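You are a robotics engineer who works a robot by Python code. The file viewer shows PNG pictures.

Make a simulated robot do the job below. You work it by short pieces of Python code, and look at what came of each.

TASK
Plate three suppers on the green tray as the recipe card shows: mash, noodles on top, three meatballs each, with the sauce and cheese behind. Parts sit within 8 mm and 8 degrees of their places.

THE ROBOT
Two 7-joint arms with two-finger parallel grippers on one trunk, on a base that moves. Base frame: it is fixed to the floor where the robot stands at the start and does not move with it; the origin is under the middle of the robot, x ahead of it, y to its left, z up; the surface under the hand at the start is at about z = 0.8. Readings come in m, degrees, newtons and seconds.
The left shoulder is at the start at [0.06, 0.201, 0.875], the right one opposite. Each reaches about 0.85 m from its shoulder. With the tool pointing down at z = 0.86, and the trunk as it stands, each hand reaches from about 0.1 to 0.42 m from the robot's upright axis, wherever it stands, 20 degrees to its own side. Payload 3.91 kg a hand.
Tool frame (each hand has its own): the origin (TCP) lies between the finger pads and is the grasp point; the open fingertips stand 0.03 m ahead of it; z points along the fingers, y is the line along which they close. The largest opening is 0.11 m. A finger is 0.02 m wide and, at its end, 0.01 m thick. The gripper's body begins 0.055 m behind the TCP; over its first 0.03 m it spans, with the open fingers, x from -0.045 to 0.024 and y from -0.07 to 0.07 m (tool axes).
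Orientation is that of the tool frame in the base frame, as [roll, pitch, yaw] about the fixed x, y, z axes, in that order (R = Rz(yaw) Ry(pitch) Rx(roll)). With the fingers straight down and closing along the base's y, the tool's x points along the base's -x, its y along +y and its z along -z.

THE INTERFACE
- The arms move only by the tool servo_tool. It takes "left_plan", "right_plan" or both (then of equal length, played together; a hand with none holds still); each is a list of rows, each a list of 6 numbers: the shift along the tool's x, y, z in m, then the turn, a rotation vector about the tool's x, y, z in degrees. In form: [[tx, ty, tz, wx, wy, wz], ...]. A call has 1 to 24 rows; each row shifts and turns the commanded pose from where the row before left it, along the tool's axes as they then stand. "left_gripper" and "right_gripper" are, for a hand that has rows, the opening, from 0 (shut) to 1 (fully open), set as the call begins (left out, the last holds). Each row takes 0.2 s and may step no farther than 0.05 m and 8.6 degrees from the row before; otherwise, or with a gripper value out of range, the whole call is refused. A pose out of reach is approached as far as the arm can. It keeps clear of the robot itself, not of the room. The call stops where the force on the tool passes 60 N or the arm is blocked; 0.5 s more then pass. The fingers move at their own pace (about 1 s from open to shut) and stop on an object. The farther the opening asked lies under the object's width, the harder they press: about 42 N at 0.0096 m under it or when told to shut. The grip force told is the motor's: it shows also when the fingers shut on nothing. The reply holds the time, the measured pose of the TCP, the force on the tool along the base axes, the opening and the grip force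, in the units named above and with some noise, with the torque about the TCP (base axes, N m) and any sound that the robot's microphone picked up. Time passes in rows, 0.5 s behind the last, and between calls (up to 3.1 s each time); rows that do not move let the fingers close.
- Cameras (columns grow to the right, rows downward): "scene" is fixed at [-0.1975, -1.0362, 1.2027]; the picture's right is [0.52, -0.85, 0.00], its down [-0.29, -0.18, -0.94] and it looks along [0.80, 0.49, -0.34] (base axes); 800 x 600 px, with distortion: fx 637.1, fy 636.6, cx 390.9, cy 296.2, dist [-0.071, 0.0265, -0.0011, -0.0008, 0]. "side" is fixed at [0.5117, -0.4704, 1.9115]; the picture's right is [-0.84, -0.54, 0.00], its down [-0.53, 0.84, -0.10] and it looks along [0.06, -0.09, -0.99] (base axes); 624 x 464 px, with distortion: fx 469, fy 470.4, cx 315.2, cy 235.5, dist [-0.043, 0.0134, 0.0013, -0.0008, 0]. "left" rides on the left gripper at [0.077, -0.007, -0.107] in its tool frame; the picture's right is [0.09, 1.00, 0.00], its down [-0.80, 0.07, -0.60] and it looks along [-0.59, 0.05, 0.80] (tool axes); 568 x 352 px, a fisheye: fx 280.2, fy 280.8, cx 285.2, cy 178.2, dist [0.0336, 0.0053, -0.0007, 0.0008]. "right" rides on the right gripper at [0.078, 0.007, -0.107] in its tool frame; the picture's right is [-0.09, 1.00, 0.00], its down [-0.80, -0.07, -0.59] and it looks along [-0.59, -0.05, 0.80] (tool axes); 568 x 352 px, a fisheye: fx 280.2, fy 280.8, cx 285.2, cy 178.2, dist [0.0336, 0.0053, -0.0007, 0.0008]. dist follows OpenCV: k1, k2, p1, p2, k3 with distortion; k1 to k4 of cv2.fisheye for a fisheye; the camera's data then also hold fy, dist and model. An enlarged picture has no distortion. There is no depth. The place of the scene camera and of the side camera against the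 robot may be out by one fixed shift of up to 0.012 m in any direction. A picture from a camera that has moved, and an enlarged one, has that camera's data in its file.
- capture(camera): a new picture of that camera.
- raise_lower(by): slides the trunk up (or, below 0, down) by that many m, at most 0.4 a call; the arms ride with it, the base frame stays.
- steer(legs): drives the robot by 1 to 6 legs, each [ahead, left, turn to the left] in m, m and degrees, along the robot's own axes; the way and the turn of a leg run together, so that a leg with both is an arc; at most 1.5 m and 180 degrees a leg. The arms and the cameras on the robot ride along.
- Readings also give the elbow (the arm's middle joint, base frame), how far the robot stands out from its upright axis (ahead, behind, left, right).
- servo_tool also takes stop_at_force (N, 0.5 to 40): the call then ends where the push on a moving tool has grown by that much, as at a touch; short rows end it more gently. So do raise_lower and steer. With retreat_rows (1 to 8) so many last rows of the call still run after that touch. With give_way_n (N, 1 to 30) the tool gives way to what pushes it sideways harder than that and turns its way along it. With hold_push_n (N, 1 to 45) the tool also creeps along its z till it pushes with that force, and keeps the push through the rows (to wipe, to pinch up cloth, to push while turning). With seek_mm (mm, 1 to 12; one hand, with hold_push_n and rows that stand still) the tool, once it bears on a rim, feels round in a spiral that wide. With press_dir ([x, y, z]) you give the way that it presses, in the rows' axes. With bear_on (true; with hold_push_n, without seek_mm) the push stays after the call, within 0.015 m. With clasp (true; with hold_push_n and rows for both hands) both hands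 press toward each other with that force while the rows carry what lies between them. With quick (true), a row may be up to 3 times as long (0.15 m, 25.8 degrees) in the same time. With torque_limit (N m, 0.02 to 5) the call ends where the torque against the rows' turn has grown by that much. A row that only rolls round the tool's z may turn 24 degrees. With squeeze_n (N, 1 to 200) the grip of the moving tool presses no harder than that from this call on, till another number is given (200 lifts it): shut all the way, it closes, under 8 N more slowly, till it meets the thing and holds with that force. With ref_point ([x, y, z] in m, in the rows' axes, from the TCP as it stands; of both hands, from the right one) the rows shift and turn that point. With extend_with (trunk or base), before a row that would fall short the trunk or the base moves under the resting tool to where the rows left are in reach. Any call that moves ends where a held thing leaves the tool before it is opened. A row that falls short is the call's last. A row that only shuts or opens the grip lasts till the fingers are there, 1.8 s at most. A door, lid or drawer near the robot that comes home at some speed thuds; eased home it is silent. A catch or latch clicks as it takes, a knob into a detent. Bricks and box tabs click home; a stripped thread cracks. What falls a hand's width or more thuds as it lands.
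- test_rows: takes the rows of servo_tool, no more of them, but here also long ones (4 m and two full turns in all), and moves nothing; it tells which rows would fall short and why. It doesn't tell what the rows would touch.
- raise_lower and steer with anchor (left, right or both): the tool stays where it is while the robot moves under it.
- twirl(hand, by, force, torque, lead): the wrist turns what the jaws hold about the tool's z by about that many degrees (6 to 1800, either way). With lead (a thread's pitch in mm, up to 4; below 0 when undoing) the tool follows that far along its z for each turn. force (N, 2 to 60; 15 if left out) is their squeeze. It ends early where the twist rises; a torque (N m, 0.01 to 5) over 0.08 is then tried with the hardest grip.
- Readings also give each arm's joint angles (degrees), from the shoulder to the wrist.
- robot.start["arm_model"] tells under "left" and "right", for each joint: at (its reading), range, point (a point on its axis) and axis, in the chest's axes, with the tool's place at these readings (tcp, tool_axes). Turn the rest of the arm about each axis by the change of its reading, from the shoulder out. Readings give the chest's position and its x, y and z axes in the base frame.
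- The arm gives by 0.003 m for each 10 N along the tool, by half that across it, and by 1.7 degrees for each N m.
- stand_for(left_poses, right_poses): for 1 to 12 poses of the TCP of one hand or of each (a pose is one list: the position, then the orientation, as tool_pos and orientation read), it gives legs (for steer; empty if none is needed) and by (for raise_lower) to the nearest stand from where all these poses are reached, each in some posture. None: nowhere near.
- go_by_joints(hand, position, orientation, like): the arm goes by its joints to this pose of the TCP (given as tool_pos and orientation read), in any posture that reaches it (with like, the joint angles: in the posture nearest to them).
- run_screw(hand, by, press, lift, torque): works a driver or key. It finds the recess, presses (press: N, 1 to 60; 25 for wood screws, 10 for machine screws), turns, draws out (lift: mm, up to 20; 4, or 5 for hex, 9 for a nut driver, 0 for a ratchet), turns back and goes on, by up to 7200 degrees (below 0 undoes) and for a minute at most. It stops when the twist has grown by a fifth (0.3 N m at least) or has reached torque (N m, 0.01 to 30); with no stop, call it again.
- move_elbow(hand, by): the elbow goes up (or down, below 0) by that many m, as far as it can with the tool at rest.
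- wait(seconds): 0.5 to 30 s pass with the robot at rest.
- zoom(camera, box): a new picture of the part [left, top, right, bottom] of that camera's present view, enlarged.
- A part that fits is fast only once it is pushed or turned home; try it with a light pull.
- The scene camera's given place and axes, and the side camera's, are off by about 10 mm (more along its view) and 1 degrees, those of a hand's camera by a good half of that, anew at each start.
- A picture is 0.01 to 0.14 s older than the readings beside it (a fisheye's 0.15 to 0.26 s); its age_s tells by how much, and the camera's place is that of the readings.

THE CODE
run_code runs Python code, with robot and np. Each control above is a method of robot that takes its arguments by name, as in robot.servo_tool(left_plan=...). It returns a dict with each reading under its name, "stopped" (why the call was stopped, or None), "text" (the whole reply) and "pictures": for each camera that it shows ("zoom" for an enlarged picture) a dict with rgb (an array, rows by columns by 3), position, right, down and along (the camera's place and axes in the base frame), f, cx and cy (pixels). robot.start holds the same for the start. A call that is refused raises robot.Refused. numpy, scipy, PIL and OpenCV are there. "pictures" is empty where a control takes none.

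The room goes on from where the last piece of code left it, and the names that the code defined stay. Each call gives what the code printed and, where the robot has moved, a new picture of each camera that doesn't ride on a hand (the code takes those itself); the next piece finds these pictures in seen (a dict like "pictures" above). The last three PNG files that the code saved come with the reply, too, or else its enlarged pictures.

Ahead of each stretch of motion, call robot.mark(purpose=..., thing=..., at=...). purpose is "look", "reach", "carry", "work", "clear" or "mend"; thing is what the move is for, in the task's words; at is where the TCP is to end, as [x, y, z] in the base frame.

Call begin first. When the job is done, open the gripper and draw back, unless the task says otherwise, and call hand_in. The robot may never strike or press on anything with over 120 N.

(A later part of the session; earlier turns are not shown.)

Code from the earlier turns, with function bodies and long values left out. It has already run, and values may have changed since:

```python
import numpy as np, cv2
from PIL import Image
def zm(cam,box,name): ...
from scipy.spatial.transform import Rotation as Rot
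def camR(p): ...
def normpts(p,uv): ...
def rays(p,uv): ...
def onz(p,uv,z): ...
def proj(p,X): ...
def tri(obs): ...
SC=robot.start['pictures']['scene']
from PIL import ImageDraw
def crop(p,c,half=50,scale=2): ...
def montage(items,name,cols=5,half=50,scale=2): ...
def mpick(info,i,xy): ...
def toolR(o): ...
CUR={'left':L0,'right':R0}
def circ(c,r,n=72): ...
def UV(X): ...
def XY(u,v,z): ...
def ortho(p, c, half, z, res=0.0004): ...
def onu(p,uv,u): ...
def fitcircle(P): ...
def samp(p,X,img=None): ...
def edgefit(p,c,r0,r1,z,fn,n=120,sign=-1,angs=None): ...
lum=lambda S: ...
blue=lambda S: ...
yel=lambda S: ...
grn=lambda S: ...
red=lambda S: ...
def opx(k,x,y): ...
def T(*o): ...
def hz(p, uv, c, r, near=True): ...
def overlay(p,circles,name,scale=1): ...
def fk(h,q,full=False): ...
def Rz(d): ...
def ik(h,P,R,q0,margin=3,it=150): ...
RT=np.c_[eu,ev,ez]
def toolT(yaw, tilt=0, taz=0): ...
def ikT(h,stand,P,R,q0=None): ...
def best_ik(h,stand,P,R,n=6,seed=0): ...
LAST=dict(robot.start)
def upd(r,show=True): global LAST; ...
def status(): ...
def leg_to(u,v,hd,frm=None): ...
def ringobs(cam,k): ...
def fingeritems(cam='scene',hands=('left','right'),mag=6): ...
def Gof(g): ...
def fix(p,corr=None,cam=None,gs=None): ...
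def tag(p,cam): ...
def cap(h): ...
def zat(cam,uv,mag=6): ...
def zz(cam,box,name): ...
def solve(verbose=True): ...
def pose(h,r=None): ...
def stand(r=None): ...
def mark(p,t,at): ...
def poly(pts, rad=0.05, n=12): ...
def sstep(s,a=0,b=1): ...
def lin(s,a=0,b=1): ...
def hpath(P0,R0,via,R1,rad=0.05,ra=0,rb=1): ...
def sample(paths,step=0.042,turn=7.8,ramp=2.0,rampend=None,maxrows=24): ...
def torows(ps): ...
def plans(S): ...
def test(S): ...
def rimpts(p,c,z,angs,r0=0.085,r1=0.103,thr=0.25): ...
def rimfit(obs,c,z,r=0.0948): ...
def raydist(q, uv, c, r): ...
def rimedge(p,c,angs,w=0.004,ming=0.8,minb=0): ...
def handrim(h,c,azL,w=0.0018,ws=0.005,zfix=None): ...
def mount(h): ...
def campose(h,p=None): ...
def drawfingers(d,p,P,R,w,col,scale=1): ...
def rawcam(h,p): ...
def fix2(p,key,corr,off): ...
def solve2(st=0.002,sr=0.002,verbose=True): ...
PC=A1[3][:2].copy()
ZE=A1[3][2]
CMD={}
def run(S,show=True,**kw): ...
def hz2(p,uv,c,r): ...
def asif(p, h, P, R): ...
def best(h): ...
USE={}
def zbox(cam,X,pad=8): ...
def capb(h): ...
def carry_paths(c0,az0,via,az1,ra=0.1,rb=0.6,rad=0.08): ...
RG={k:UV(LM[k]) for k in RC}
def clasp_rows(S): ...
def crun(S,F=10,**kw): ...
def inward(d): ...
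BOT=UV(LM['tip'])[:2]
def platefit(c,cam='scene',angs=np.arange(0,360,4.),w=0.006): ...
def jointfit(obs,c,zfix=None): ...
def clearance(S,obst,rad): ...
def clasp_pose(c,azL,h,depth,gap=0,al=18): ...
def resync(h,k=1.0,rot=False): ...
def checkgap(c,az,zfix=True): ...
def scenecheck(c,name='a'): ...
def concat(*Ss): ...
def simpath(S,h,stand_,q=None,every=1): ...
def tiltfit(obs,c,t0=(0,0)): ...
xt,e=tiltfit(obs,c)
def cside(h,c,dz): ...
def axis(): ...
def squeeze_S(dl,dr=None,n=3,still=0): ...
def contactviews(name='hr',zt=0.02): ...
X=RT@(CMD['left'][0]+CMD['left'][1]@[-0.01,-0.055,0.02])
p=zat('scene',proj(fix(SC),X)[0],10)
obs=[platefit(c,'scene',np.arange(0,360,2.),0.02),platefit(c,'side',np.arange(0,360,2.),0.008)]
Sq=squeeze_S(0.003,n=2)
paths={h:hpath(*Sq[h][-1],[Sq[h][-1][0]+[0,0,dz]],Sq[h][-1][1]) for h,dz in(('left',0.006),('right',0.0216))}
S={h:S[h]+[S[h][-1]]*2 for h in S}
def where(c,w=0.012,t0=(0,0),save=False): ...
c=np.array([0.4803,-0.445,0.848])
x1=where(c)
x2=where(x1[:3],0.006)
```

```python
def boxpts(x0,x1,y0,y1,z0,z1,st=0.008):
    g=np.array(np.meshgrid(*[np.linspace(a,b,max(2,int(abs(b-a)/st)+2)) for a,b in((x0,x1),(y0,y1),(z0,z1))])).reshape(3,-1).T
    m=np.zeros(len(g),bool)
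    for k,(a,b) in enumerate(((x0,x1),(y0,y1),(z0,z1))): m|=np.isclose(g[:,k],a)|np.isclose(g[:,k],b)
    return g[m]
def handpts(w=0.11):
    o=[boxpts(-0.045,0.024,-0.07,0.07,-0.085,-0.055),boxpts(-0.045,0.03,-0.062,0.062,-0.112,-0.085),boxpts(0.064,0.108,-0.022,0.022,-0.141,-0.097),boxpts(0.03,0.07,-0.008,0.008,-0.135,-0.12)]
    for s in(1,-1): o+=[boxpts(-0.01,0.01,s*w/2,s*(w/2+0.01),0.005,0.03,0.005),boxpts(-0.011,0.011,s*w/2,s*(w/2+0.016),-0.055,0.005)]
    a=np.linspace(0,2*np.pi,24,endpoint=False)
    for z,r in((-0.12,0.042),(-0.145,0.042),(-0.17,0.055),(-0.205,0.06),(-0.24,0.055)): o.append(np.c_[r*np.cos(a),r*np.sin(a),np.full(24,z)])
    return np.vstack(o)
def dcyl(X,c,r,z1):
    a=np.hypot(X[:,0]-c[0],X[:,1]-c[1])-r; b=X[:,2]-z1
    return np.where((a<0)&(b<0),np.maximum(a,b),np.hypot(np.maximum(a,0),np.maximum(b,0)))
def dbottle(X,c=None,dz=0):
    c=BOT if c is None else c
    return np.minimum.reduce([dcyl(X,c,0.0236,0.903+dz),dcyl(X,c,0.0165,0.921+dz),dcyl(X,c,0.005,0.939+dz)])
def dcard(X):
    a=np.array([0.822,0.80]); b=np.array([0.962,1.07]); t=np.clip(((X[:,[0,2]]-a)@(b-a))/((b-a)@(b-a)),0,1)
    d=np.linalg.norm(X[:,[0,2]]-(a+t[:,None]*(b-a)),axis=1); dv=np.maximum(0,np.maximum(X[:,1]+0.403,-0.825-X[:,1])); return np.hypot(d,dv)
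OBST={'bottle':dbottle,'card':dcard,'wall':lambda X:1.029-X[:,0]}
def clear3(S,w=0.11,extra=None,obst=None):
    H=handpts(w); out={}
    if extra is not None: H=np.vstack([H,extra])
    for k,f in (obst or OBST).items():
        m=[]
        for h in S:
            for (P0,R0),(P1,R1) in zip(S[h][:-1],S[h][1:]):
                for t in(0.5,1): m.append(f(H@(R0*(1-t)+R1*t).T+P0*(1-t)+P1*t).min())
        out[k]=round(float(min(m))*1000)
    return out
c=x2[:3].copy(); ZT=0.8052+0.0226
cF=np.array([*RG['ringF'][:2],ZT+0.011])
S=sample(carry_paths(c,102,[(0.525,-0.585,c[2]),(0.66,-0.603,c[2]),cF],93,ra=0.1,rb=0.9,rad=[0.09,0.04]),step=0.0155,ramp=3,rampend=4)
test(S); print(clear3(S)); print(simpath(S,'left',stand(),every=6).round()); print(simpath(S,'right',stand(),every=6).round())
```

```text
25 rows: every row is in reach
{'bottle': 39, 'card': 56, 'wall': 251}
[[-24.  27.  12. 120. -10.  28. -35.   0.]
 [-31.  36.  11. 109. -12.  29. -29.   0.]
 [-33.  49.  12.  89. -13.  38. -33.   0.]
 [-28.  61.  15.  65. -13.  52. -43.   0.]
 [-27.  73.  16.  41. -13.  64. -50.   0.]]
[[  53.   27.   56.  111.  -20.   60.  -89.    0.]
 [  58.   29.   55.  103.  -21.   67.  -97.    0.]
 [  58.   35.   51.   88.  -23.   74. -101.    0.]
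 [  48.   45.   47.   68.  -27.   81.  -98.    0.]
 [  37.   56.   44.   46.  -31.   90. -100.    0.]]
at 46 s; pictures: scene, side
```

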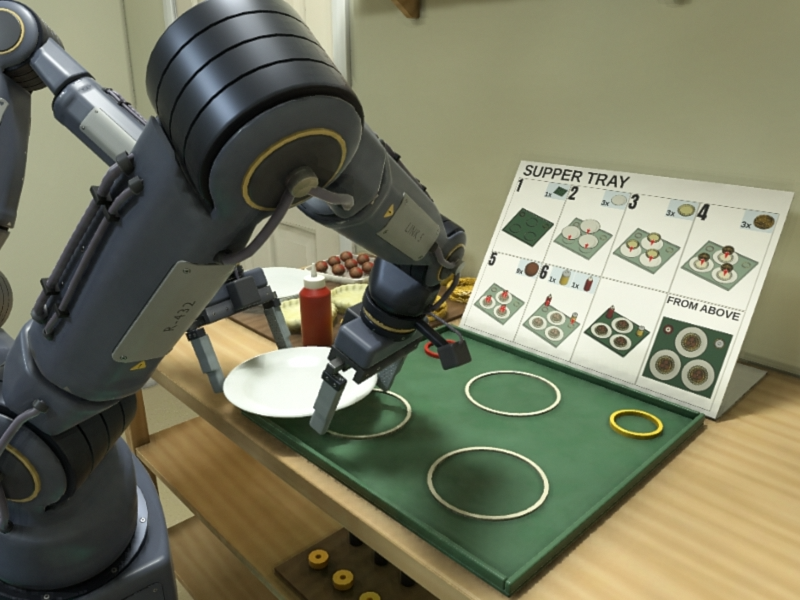

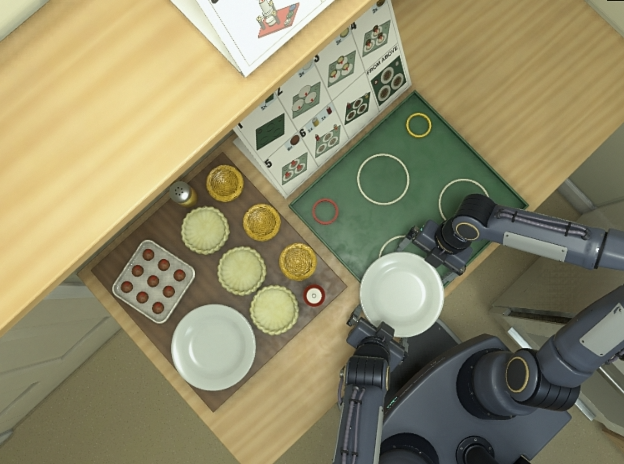

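```python
for h,w in(('left',(0.28,-0.03,-0.24)),('right',(-0.05,-0.15,0.18))):
    CMD[h]=(CMD[h][0],Rot.from_rotvec(np.radians(w)).as_matrix()@CMD[h][1])
S=sample(carry_paths(c,102,[(0.525,-0.585,c[2]),(0.66,-0.603,c[2]),cF],93,ra=0.1,rb=0.9,rad=[0.09,0.04]),step=0.0165,ramp=3,rampend=4)
mark('carry','first plate',S['right'][-1][0]); run(S)
x3=where(cF,0.008)
```

```text
t 50.9 stopped None stand [ 0.1189 -0.3219 -0.1764  0.9423] [0.029, -0.3405, -15.2]
  left [ 0.6974 -0.5164  0.8495] z [ 0.018 -0.411 -0.911] yaw 92.5 F [-3.   8.7 -1. ] M [ 0.13 -0.02 -0.17] w 0.11 g 0.3 q [-27, 72, 16, 42, -13, 64, -51]
  right [ 0.7053 -0.6993  0.8506] z [-0.015  0.414 -0.91 ] yaw -87.5 F [ 2.8 -9.2 -0.4] M [-0.12  0.03 -0.22] w 0.1102 g 0.1 q [37, 55, 43, 46, -30, 89, -100]
   ["left joints allow a turn about the tool's z of: [130.0, -240.0]", "right joints allow a turn about the tool's z of: [290.0, -80.0]"]
    left reading-plan mm [ 1.   3.7 -3.2] deg [ 0.43  0.11 -0.22]
    right reading-plan mm [-0.2 -5.8 -2.1] deg [-0.42 -0.07 -0.72]
tiltfit [ 0.7007 -0.6059  0.8405] [-0.3  0.1] 252 / 315
at 51 s; pictures: scene, side, a.png
```

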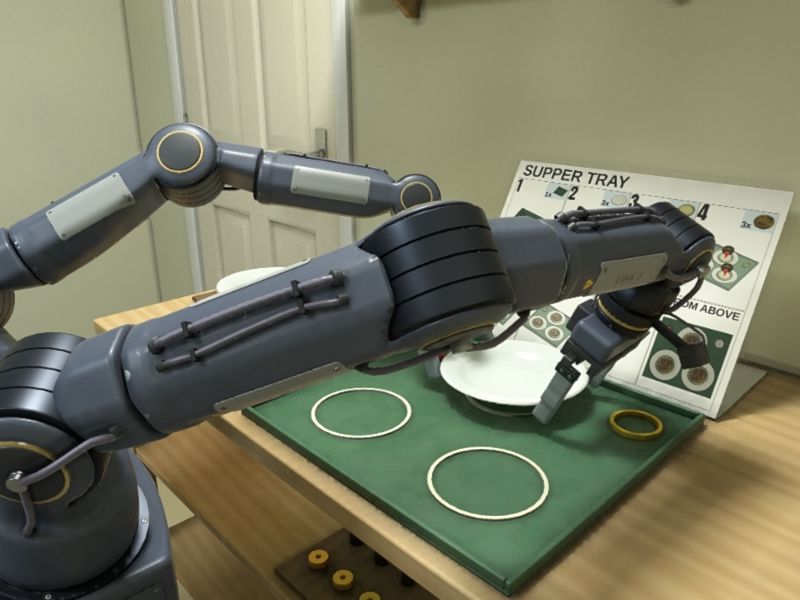

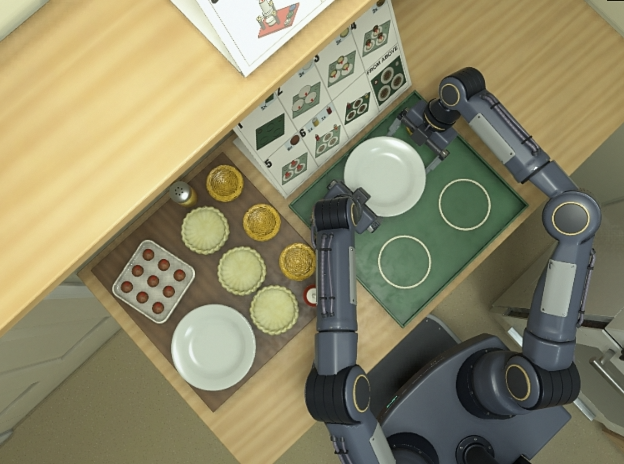

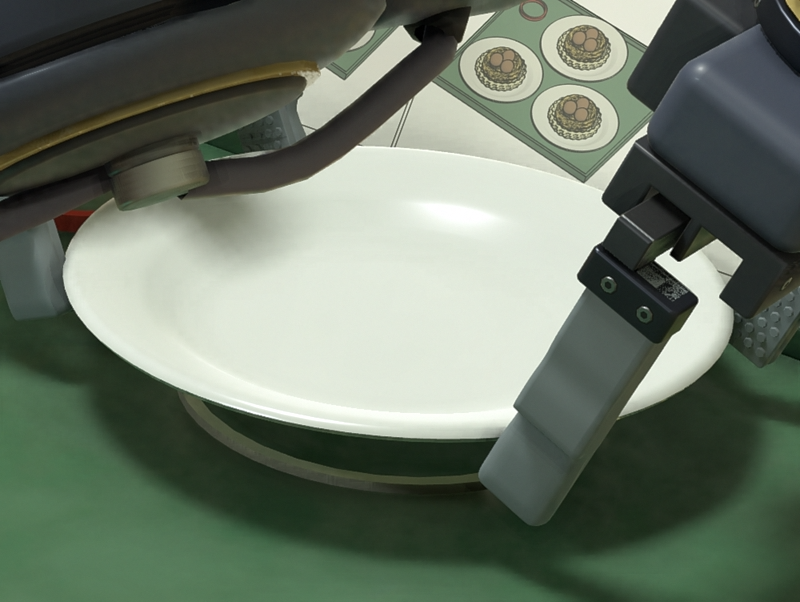

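```python
def shift_S(d,n=3,still=0,start=None):
    st_=start or CMD; w=np.r_[sstep(np.linspace(0,1,n+1)),np.ones(still)]
    return {h:[(st_[h][0]+np.array(d)*t,st_[h][1]) for t in w] for h in('left','right')}
def ends(S): return {h:S[h][-1] for h in S}
def open_S(d,n=3,start=None):
    st_=start or CMD; a=axis(); w=sstep(np.linspace(0,1,n+1))
    return {'left':[(st_['left'][0]-a*d*t,st_['left'][1]) for t in w],'right':[(st_['right'][0]+a*d*t,st_['right'][1]) for t in w]}
S1=shift_S([*(RG['ringF'][:2]-x3[:2]),-0.012],4,1); S2=open_S(0.0085,4,ends(S1))
S=concat(S1,S2)
mark('carry','first plate',S['right'][-1][0]); run(S)
x4=where(np.array([*RG['ringF'][:2],ZT]),0.006)
```

```text
t 53.0 stopped None stand [ 0.1188 -0.3218 -0.1764  0.9423] [0.029, -0.3405, -15.2]
  left [ 0.6968 -0.511   0.8404] z [ 0.023 -0.42  -0.907] yaw 92.6 F [-0.9 -0.8 -0.7] M [-0.03  0.01 -0.01] w 0.11 g 0.1 q [-26, 72, 16, 45, -13, 61, -51]
  right [ 0.7063 -0.7033  0.8397] z [-0.02   0.422 -0.906] yaw -86.8 F [ 0.   1.  -0.6] M [ 0.01  0.   -0.01] w 0.1102 g 0.0 q [38, 57, 43, 45, -30, 89, -102]
   ["left joints allow a turn about the tool's z of: [130.0, -240.0]", "right joints allow a turn about the tool's z of: [290.0, -70.0]"]
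    left reading-plan mm [ 0.9  1.4 -0.3] deg [-0.16 -0.1  -0.03]
    right reading-plan mm [ 0.4 -0.6 -1. ] deg [ 0.08 -0.04 -0.02]
tiltfit [ 0.7006 -0.6058  0.827 ] [-0.1 -0. ] 279 / 346
at 53 s; pictures: scene, side, a.png
```

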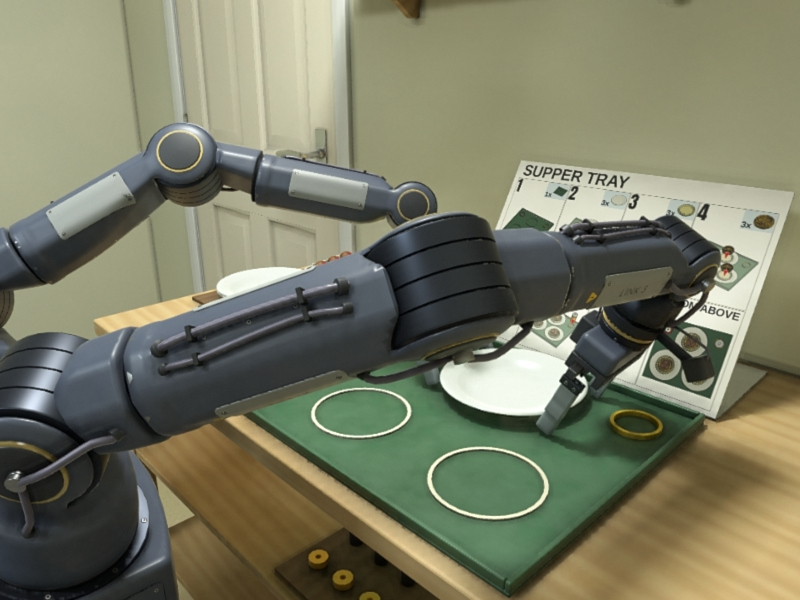

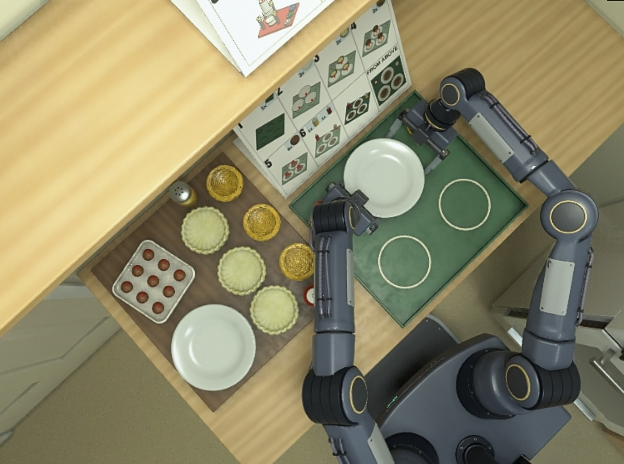

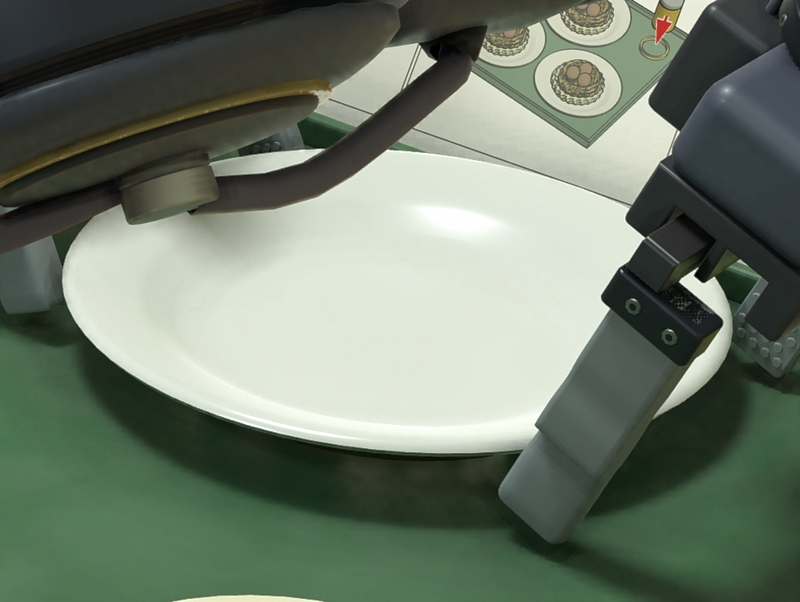

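```python
ZT=0.827; PLF=x4[:3].copy()
st2=jointfit([platefit((*PC,ZE-0.006),'side',np.arange(-30,200,3.)),platefit((*PC,ZE-0.006),'scene',np.arange(0,140,3.))],(*PC,ZE-0.006))
cS=np.array([0.6817,-0.056,ZE-0.012])
LEAN={'left':25,'right':16}; DEP={'left':0.009,'right':0.011}
paths={}
for h in('left','right'):
    P0,R0=CMD[h]; P1,R1=clasp_pose(cS,74,h,DEP[h],0.002,LEAN[h]); a=axis()*(-1 if h=='left' else 1)
    out=P0-R0[:,2]*0.035+a*0.002; inn=P1-R1[:,2]*0.032
    if h=='left': via=[out,(0.66,-0.47,1.0),(0.66,-0.2,1.0),(inn[0]-0.005,inn[1]+0.0,0.93),inn,P1]; rad=[0.015,0.08,0.1,0.05,0.012]
    else: via=[out,(0.65,-0.66,0.99),(0.63,-0.36,1.0),(0.655,-0.15,0.99),inn,P1]; rad=[0.015,0.08,0.1,0.06,0.012]
    paths[h]=hpath(P0,R0,via,R1,rad=rad,ra=0.1,rb=0.8); print(h,P1)
S=sample(paths,step=0.046,ramp=2,rampend=4); test(S); print(clear3(S))
def armclear(S,h,q=None,stand_=None):
    q=LAST[h+'_joint angles'] if q is None else q; m={k:9 for k in OBST}; qs=[]
    for P,R in S[h]:
        q,e,pts=ikT(h,stand_ or stand(),P,R,q); qs.append(np.r_[q,e*1000])
        X=np.vstack([np.linspace(pts[1],pts[3],8),np.linspace(pts[3],pts[4],4),np.linspace(pts[4],pts[5],8)])
        for k,f in OBST.items(): m[k]=min(m[k],f(X).min()-0.06)
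    return {k:round(float(v)*1000) for k,v in m.items()},np.array(qs)
for h in S:
    m,qs=armclear(S,h); print(h,m,qs[:,-1].max().round(1),qs[-1].round())
    print(np.array([p[0] for p in S[h]]).round(3).tolist())
print('hand gap',min(np.linalg.norm(a[0]-b[0]) for a,b in zip(S['left'],S['right'])))
```

```text
fit [ 0.6817 -0.056   0.8357] 104 / 106
left [0.7084 0.037  0.8436]
right [ 0.6558 -0.1463  0.8447]
21 rows: every row is in reach
{'bottle': 8, 'card': 53, 'wall': 234}
left {'bottle': 59, 'card': 160, 'wall': 234} 0.2 [  26.   56.   18.   40.  -12.   93. -119.    0.]
[[0.696, -0.512, 0.841], [0.696, -0.507, 0.851], [0.694, -0.496, 0.875], [0.683, -0.487, 0.916], [0.672, -0.477, 0.956], [0.664, -0.449, 0.987], [0.66, -0.408, 0.999], [0.66, -0.365, 1.0], [0.66, -0.322, 1.0], [0.66, -0.279, 1.0], [0.662, -0.236, 0.997], [0.665, -0.194, 0.992], [0.67, -0.152, 0.985], [0.677, -0.11, 0.975], [0.685, -0.069, 0.963], [0.692, -0.029, 0.952], [0.7, 0.012, 0.94], [0.708, 0.046, 0.917], [0.711, 0.05, 0.884], [0.711, 0.045, 0.861], [0.709, 0.039, 0.848], [0.708, 0.037, 0.844]]
right {'bottle': 63, 'card': 144, 'wall': 258} 0.2 [-22.  69.  33.  57. -42.  64. -19.   0.]
[[0.706, -0.703, 0.841], [0.706, -0.708, 0.851], [0.704, -0.716, 0.878], [0.686, -0.698, 0.915], [0.669, -0.677, 0.951], [0.655, -0.644, 0.978], [0.647, -0.601, 0.991], [0.643, -0.557, 0.993], [0.64, -0.511, 0.995], [0.637, -0.466, 0.996], [0.635, -0.421, 0.998], [0.634, -0.376, 0.998], [0.636, -0.331, 0.998], [0.639, -0.286, 0.996], [0.644, -0.241, 0.994], [0.649, -0.196, 0.991], [0.654, -0.159, 0.968], [0.654, -0.153, 0.924], [0.654, -0.154, 0.889], [0.654, -0.152, 0.864], [0.655, -0.148, 0.85], [0.656, -0.146, 0.845]]
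hand gap 0.17724862835149396
at 53 s; pictures: scene, side, 250_zoom.png, 251_zoom.png
```

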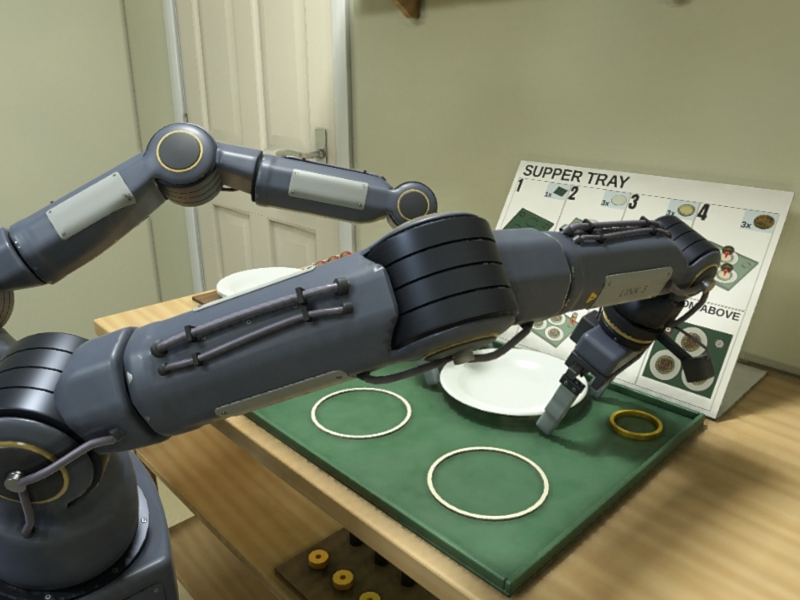

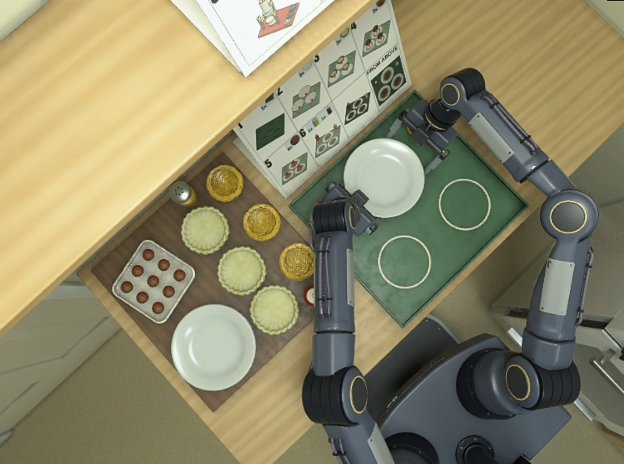

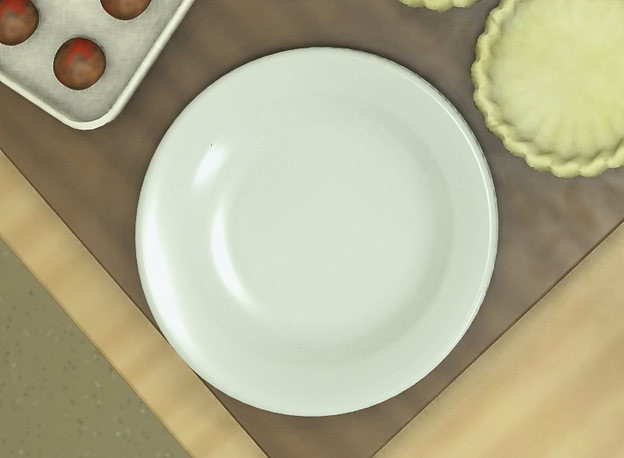

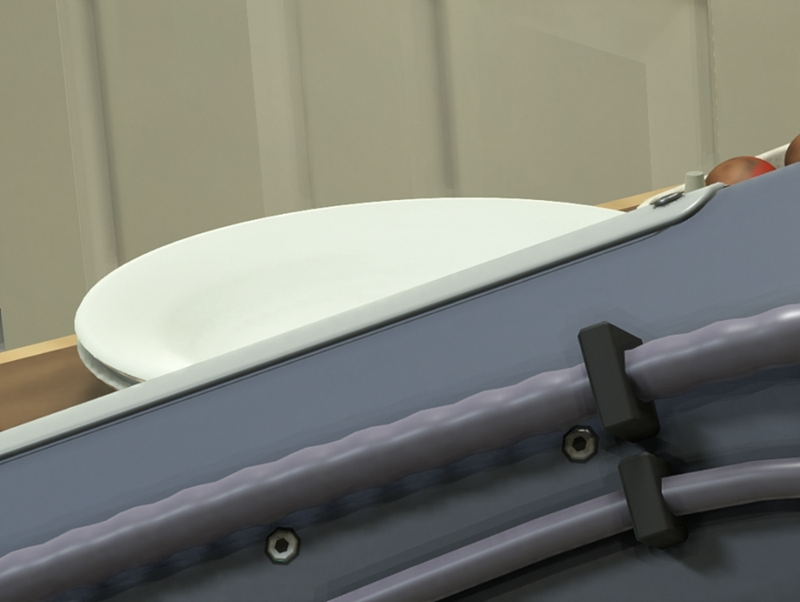

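```python
def drawbox(d,p,P,R,b,col):
    import itertools
    C=np.array(list(itertools.product(b[0:2],b[2:4],b[4:6]))); uv=proj(fix(p),(C@R.T+P)@RT.T)
    for i in range(8):
        for j in range(i):
            if bin(i^j).count('1')==1: d.line([tuple(uv[i]),tuple(uv[j])],fill=col)
for cam,nm in(('scene','a'),('side','b')):
    P,R=CMD['right']; p=zbox(cam,(handpts()@R.T+P)@RT.T,5); im=Image.fromarray(p['rgb']); d=ImageDraw.Draw(im)
    drawbox(d,p,P,R,(0.064,0.108,-0.022,0.022,-0.141,-0.097),'red'); drawbox(d,p,P,R,(-0.045,0.024,-0.07,0.07,-0.085,-0.055),'yellow'); im.save(nm+'.png')
```

```text
at 53 s; pictures: a.png, b.png
```

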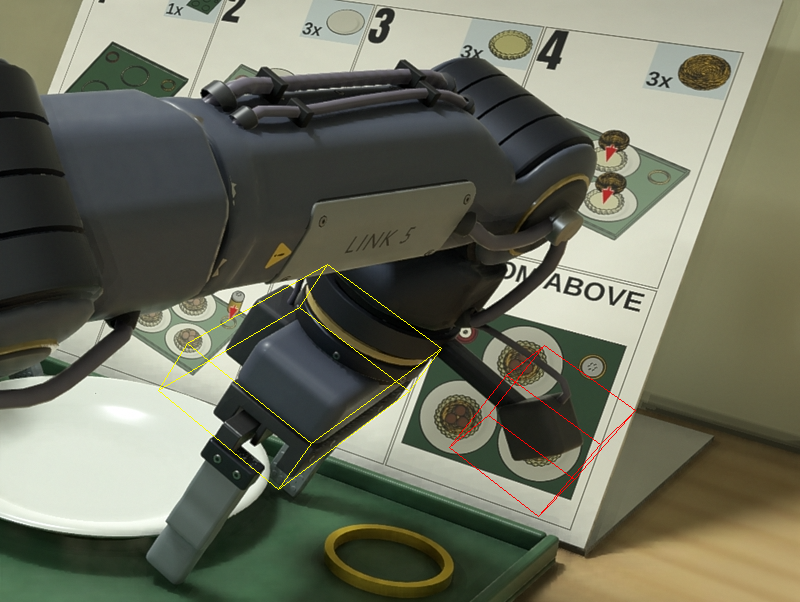

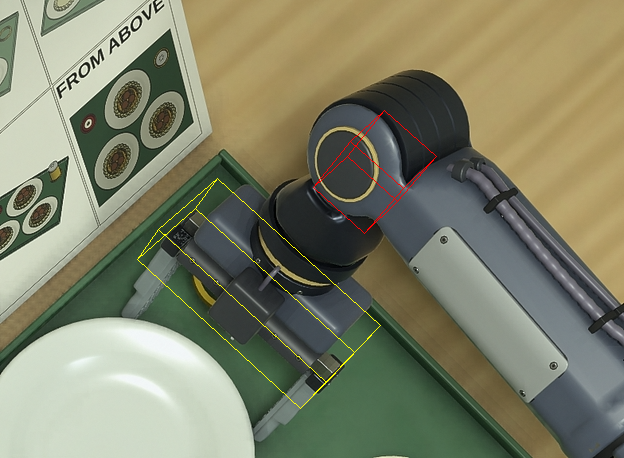

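```python
LEAN={'left':25,'right':18}; DEP={'left':0.009,'right':0.011}
paths={}; GOAL={}
for h in('left','right'):
    P0,R0=CMD[h]; P1,R1=clasp_pose(cS,74,h,DEP[h],0.002,LEAN[h]); a=axis()*(-1 if h=='left' else 1); GOAL[h]=(P1,R1)
    out=P0-R0[:,2]*0.035+a*0.002; inn=P1-R1[:,2]*0.022
    if h=='left': via=[out,(0.66,-0.47,1.0),(0.66,-0.2,1.0),(inn[0]-0.005,inn[1]+0.005,0.93),inn]; rad=[0.015,0.08,0.1,0.05]
    else: via=[out,(0.65,-0.66,0.99),(0.63,-0.36,1.0),(0.657,-0.145,0.99),inn]; rad=[0.015,0.08,0.1,0.06]
    paths[h]=hpath(P0,R0,via,R1,rad=rad,ra=0.1,rb=0.8)
S=sample(paths,step=0.044,ramp=2,rampend=4); print(len(S['left']),clear3(S))
mark('reach','stack of two plates',GOAL['right'][0]); run(S)
o=checkgap(np.array([*cS[:2],ZE-0.006]),74)
p=scenecheck(cS+[0,0,0.006])
p=zz('scene',[250,215,370,305],'b')
```

```text
23 {'bottle': 5, 'card': 53, 'wall': 235}
t 58.5 stopped None stand [ 0.1192 -0.3198 -0.1764  0.9427] [0.029, -0.3405, -15.2]
  left [0.7108 0.0466 0.8627] z [-0.119 -0.41  -0.904] yaw 74.0 F [0.2 0.1 1.1] M [ 0.01 -0.01 -0.01] w 0.11 g 0.0 q [25, 56, 18, 36, -12, 97, -119]
  right [ 0.6541 -0.1553  0.8653] z [ 0.084  0.299 -0.951] yaw -106.1 F [-0.5 -0.9 -0.5] M [ 0.03 -0.    0.02] w 0.1102 g 0.0 q [-20, 65, 34, 60, -41, 63, -19]
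   ["left joints allow a turn about the tool's z of: [60.0, -310.0]", "right joints allow a turn about the tool's z of: [230.0, -160.0]"]
    left reading-plan mm [-0.1  0.7 -0.8] deg [-0.26  0.17 -0.  ]
    right reading-plan mm [ 0.3 -2.   0.3] deg [ 0.12  0.06 -0.03]
left rim [ 0.6831 -0.0601  0.8356] n 61 / 78 rms 0.00016
   finger: gap 5.5 tip below edge -5.0
   finger: gap 8.1 tip below edge -5.1
right rim [ 0.6821 -0.0563  0.8356] n 100 / 103 rms 0.00013
   finger: gap 3.2 tip below edge -4.1
   finger: gap 2.9 tip below edge -3.7
at 58 s; pictures: scene, side, hr.png, a.png, b.png
```

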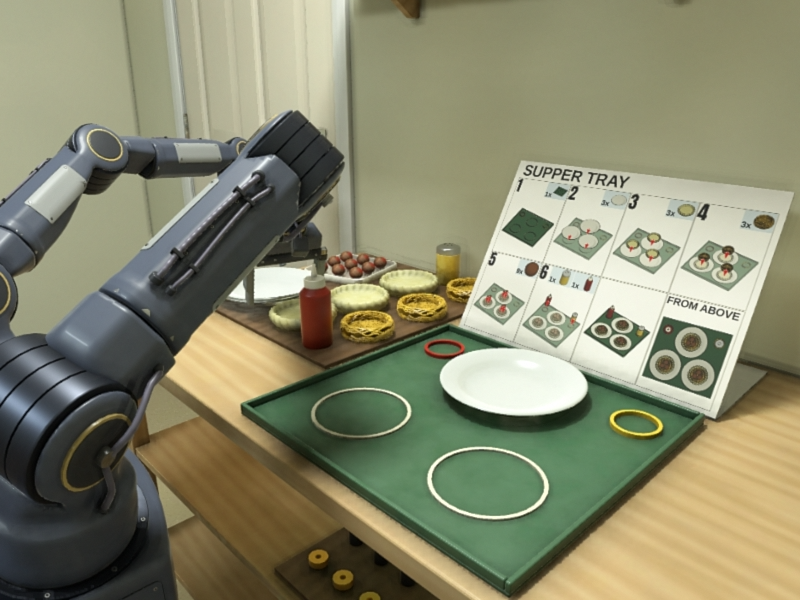

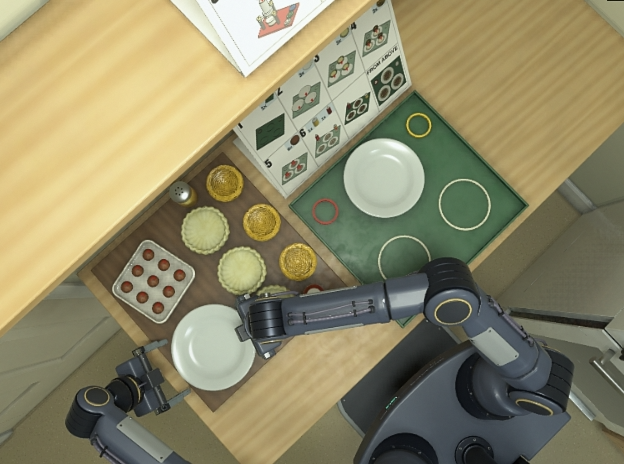

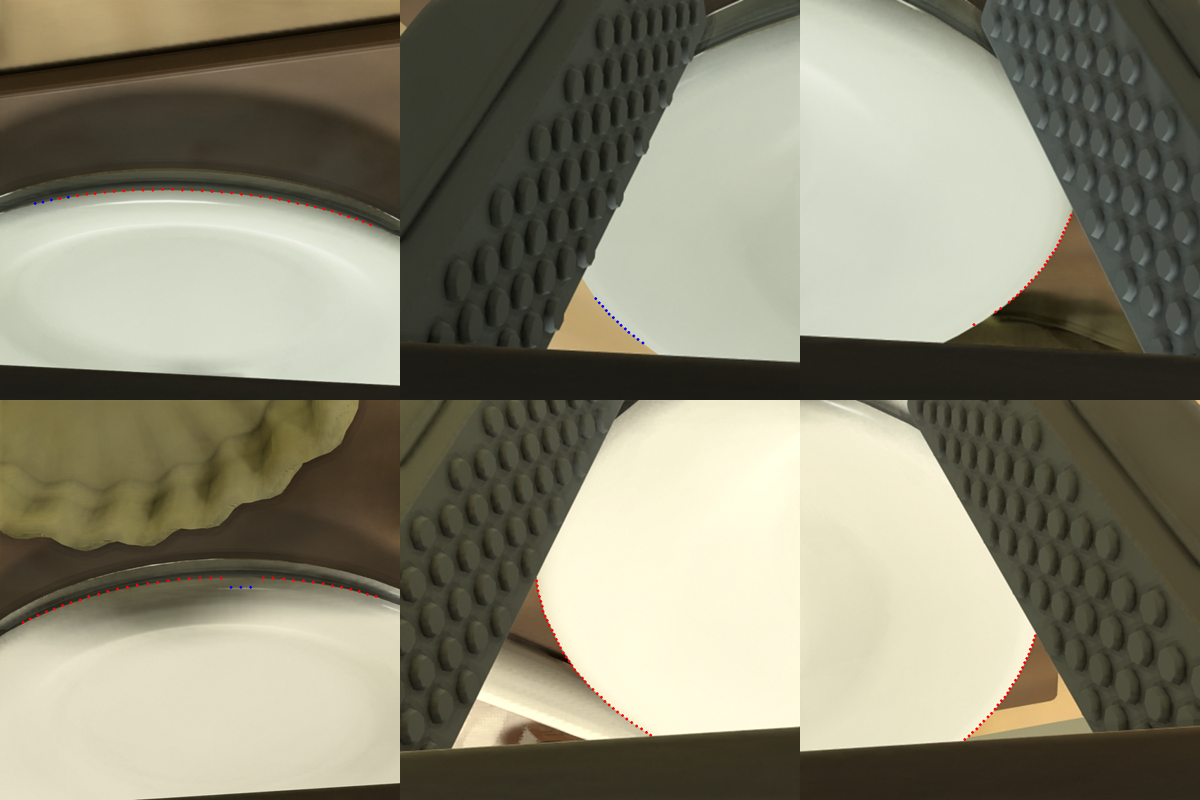

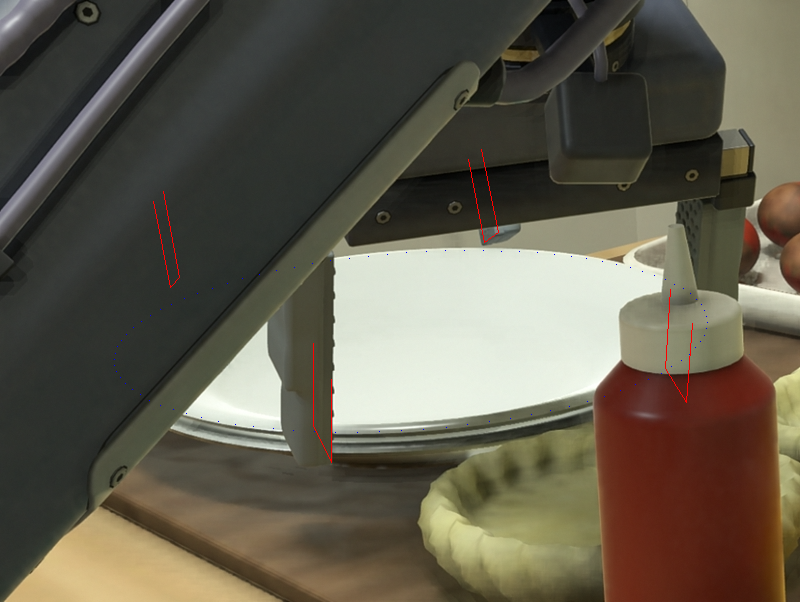

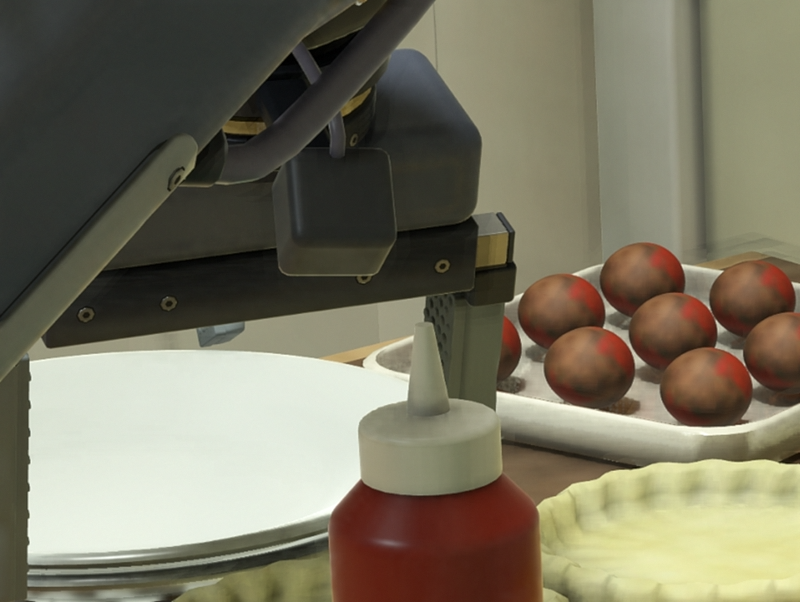

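```python
capb('left'); xl,_,_=handrim('left',np.array([0.682,-0.059,ZE-0.006]),74,w=0.002); USE.clear()
CMD['left']=(CMD['left'][0]+[0.0003,0.0022,0],CMD['left'][1])
paths={h:hpath(*CMD[h],[GOAL[h][0]-GOAL[h][1][:,2]*0.008,GOAL[h][0]],GOAL[h][1],rad=0.005) for h in CMD}
S1=sample(paths,step=0.008,ramp=1,rampend=1)
mark('reach','stack of two plates',GOAL['right'][0]); run(S1,show=False); status()
run(squeeze_S(0.0098,n=5,still=2))
p=scenecheck(cS)
```

```text
left rim [ 0.6824 -0.0577  0.8371] n 88 / 88 rms 7e-05
t 59.7 stopped None stand [ 0.1192 -0.3197 -0.1764  0.9427] [0.029, -0.3405, -15.2]
  left [0.7071 0.0364 0.843 ] z [-0.119 -0.412 -0.903] yaw 74.1 F [-0.3  0.  -0.1] M [0.01 0.01 0.01] w 0.11 g 0.1 q [26, 55, 18, 42, -12, 92, -119]
  right [ 0.6538 -0.1473  0.8449] z [ 0.086  0.299 -0.951] yaw -106.1 F [0.5 0.1 0.9] M [-0.03  0.03  0.  ] w 0.1102 g 0.0 q [-20, 67, 33, 60, -41, 61, -19]
   ["left joints allow a turn about the tool's z of: [60.0, -310.0]", "right joints allow a turn about the tool's z of: [230.0, -160.0]"]
t 61.2 stopped None stand [ 0.1191 -0.3198 -0.1819  0.9427] [0.029, -0.3405, -15.2]
  left [0.7048 0.033  0.8414] z [-0.111 -0.403 -0.909] yaw 74.5 F [ 4.  14.1 -0.3] M [ 0.17 -0.06  0.06] w 0.11 g 0.0 q [26, 54, 17, 44, -12, 90, -118]
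  right [ 0.6572 -0.1434  0.844 ] z [ 0.082  0.288 -0.954] yaw -106.3 F [ -4.9 -14.    3.3] M [-0.13  0.08  0.05] w 0.1102 g 0.8 q [-22, 68, 33, 58, -41, 62, -19]
   ["left joints allow a turn about the tool's z of: [60.0, -310.0]", "right joints allow a turn about the tool's z of: [230.0, -160.0]"]
    left reading-plan mm [-0.9  5.4 -2.2] deg [ 0.29 -0.08  0.54]
    right reading-plan mm [-1.2 -6.1 -0. ] deg [-0.55  0.26 -0.23]
at 61 s; pictures: scene, side, a.png
```

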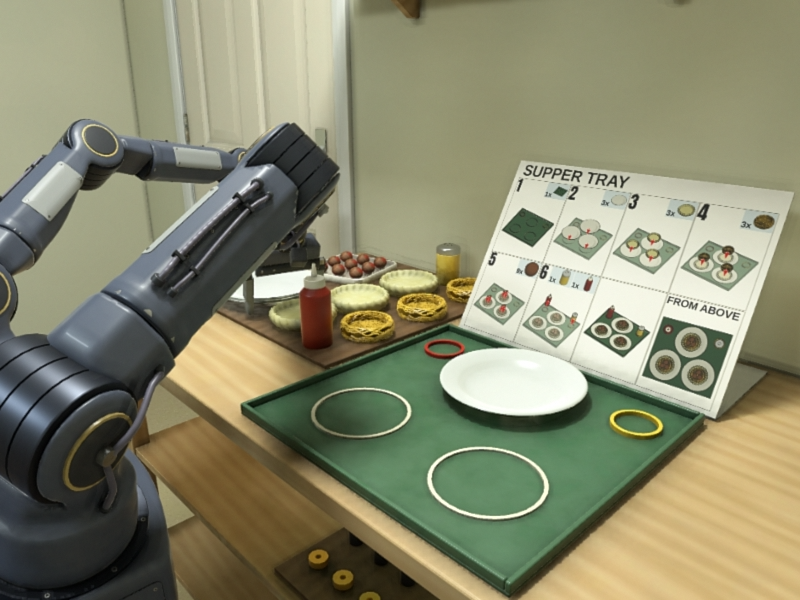

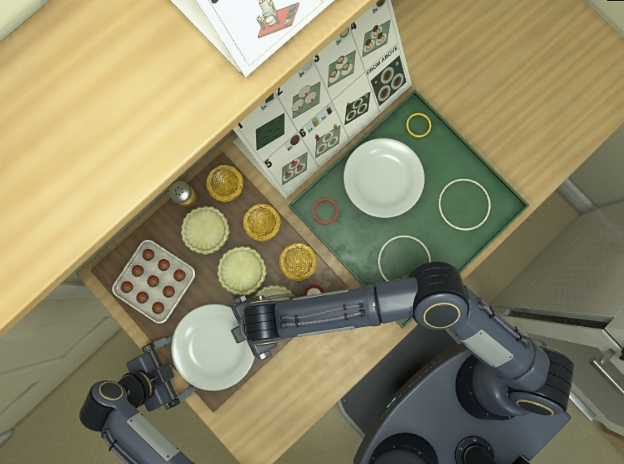

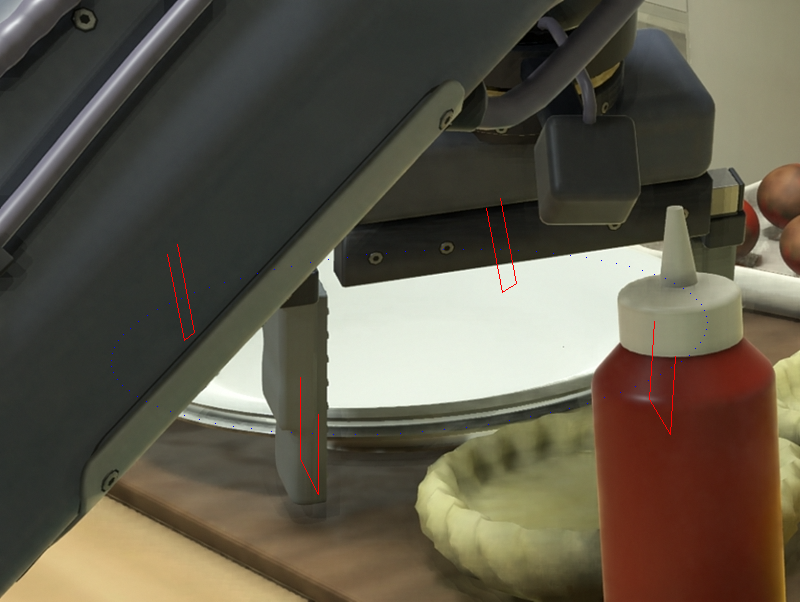

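```python
ZC=cS[2]+0.033
cA=np.array([0.474,-0.19,ZC])
S=sample(carry_paths(cS,74,[cS+[0,0.002,0.033],(0.472,-0.06,ZC),cA],88,ra=0.35,rb=1.0,rad=[(0.012,0.015),0.10]),step=0.0175,ramp=4,rampend=3)
n=len(S['left'])-1; print(n,clear3(S),clearance(S,BOT,0.0234)); test(S)
print(np.array([p[0] for p in S['right']]).round(3)[:8].tolist())
for h in S:
    m,qs=armclear(S,h); print(h,m,np.abs(np.diff(qs,axis=0)).max(0).round(1),qs[-1].round())
```

```text
24 {'bottle': 14, 'card': 245, 'wall': 240} 0.04720640119262133
24 rows: every row is in reach
[[0.658, -0.137, 0.844], [0.658, -0.137, 0.847], [0.658, -0.137, 0.853], [0.658, -0.136, 0.862], [0.654, -0.136, 0.874], [0.638, -0.136, 0.877], [0.621, -0.136, 0.877], [0.604, -0.137, 0.877]]
left {'bottle': 269, 'card': 487, 'wall': 240} [1.7 3.7 0.9 6.5 1.1 2.7 3.2 0.1] [  32.   10.   24.  117.    1.   55. -100.    0.]
right {'bottle': 61, 'card': 280, 'wall': 328} [3.2 2.2 1.2 4.6 0.8 1.9 3.  0.2] [ -3.  36.  44. 111. -36.  48. -21.   0.]
at 61 s; pictures: scene, side
```

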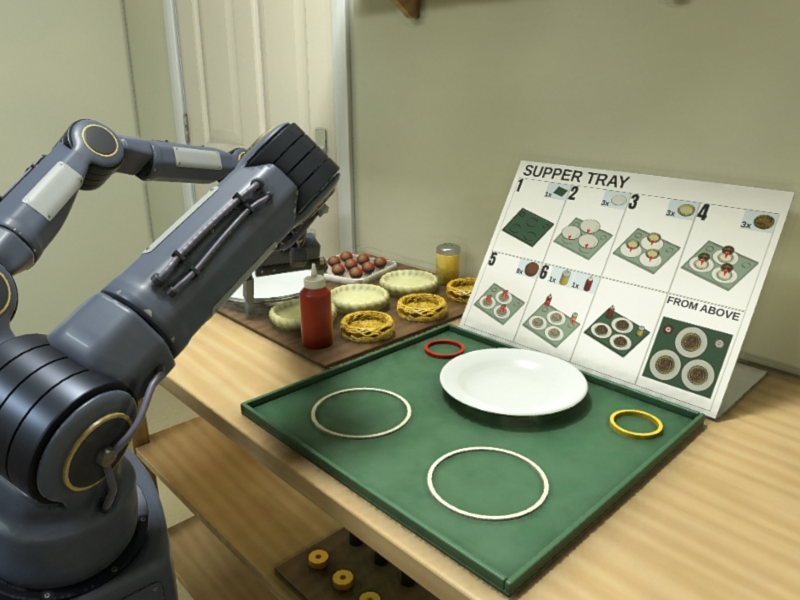

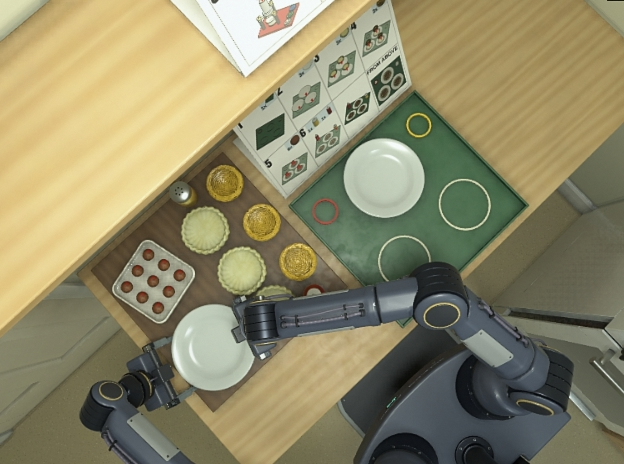

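```python
mark('carry','two plates',S['right'][-1][0]); run(S)
x5=where(cA+[0,0,0.006],0.008)
```

```text
t 66.5 stopped None stand [ 0.1184 -0.3198 -0.1764  0.943 ] [0.029, -0.3405, -15.2]
  left [ 0.476  -0.0991  0.8762] z [-0.015 -0.408 -0.913] yaw 88.1 F [-1.  17.5 -3.1] M [ 0.25 -0.02  0.04] w 0.11 g 0.3 q [31, 10, 23, 117, 0, 55, -101]
  right [ 0.4706 -0.2818  0.8758] z [ 0.011  0.289 -0.957] yaw -92.6 F [ -0.2 -17.5  -2.5] M [-0.29 -0.   -0.13] w 0.1102 g 0.3 q [-3, 36, 44, 112, -36, 49, -20]
   ["left joints allow a turn about the tool's z of: [140.0, -280.0]", "right joints allow a turn about the tool's z of: [280.0, -170.0]"]
    left reading-plan mm [-1.1  4.  -0.4] deg [0.9  0.06 0.1 ]
    right reading-plan mm [-0.5 -7.2 -1.2] deg [-1.2   0.14 -0.53]
tiltfit [ 0.4738 -0.1919  0.8688] [1.3 0.6] 166 / 240
at 66 s; pictures: scene, side, a.png
```

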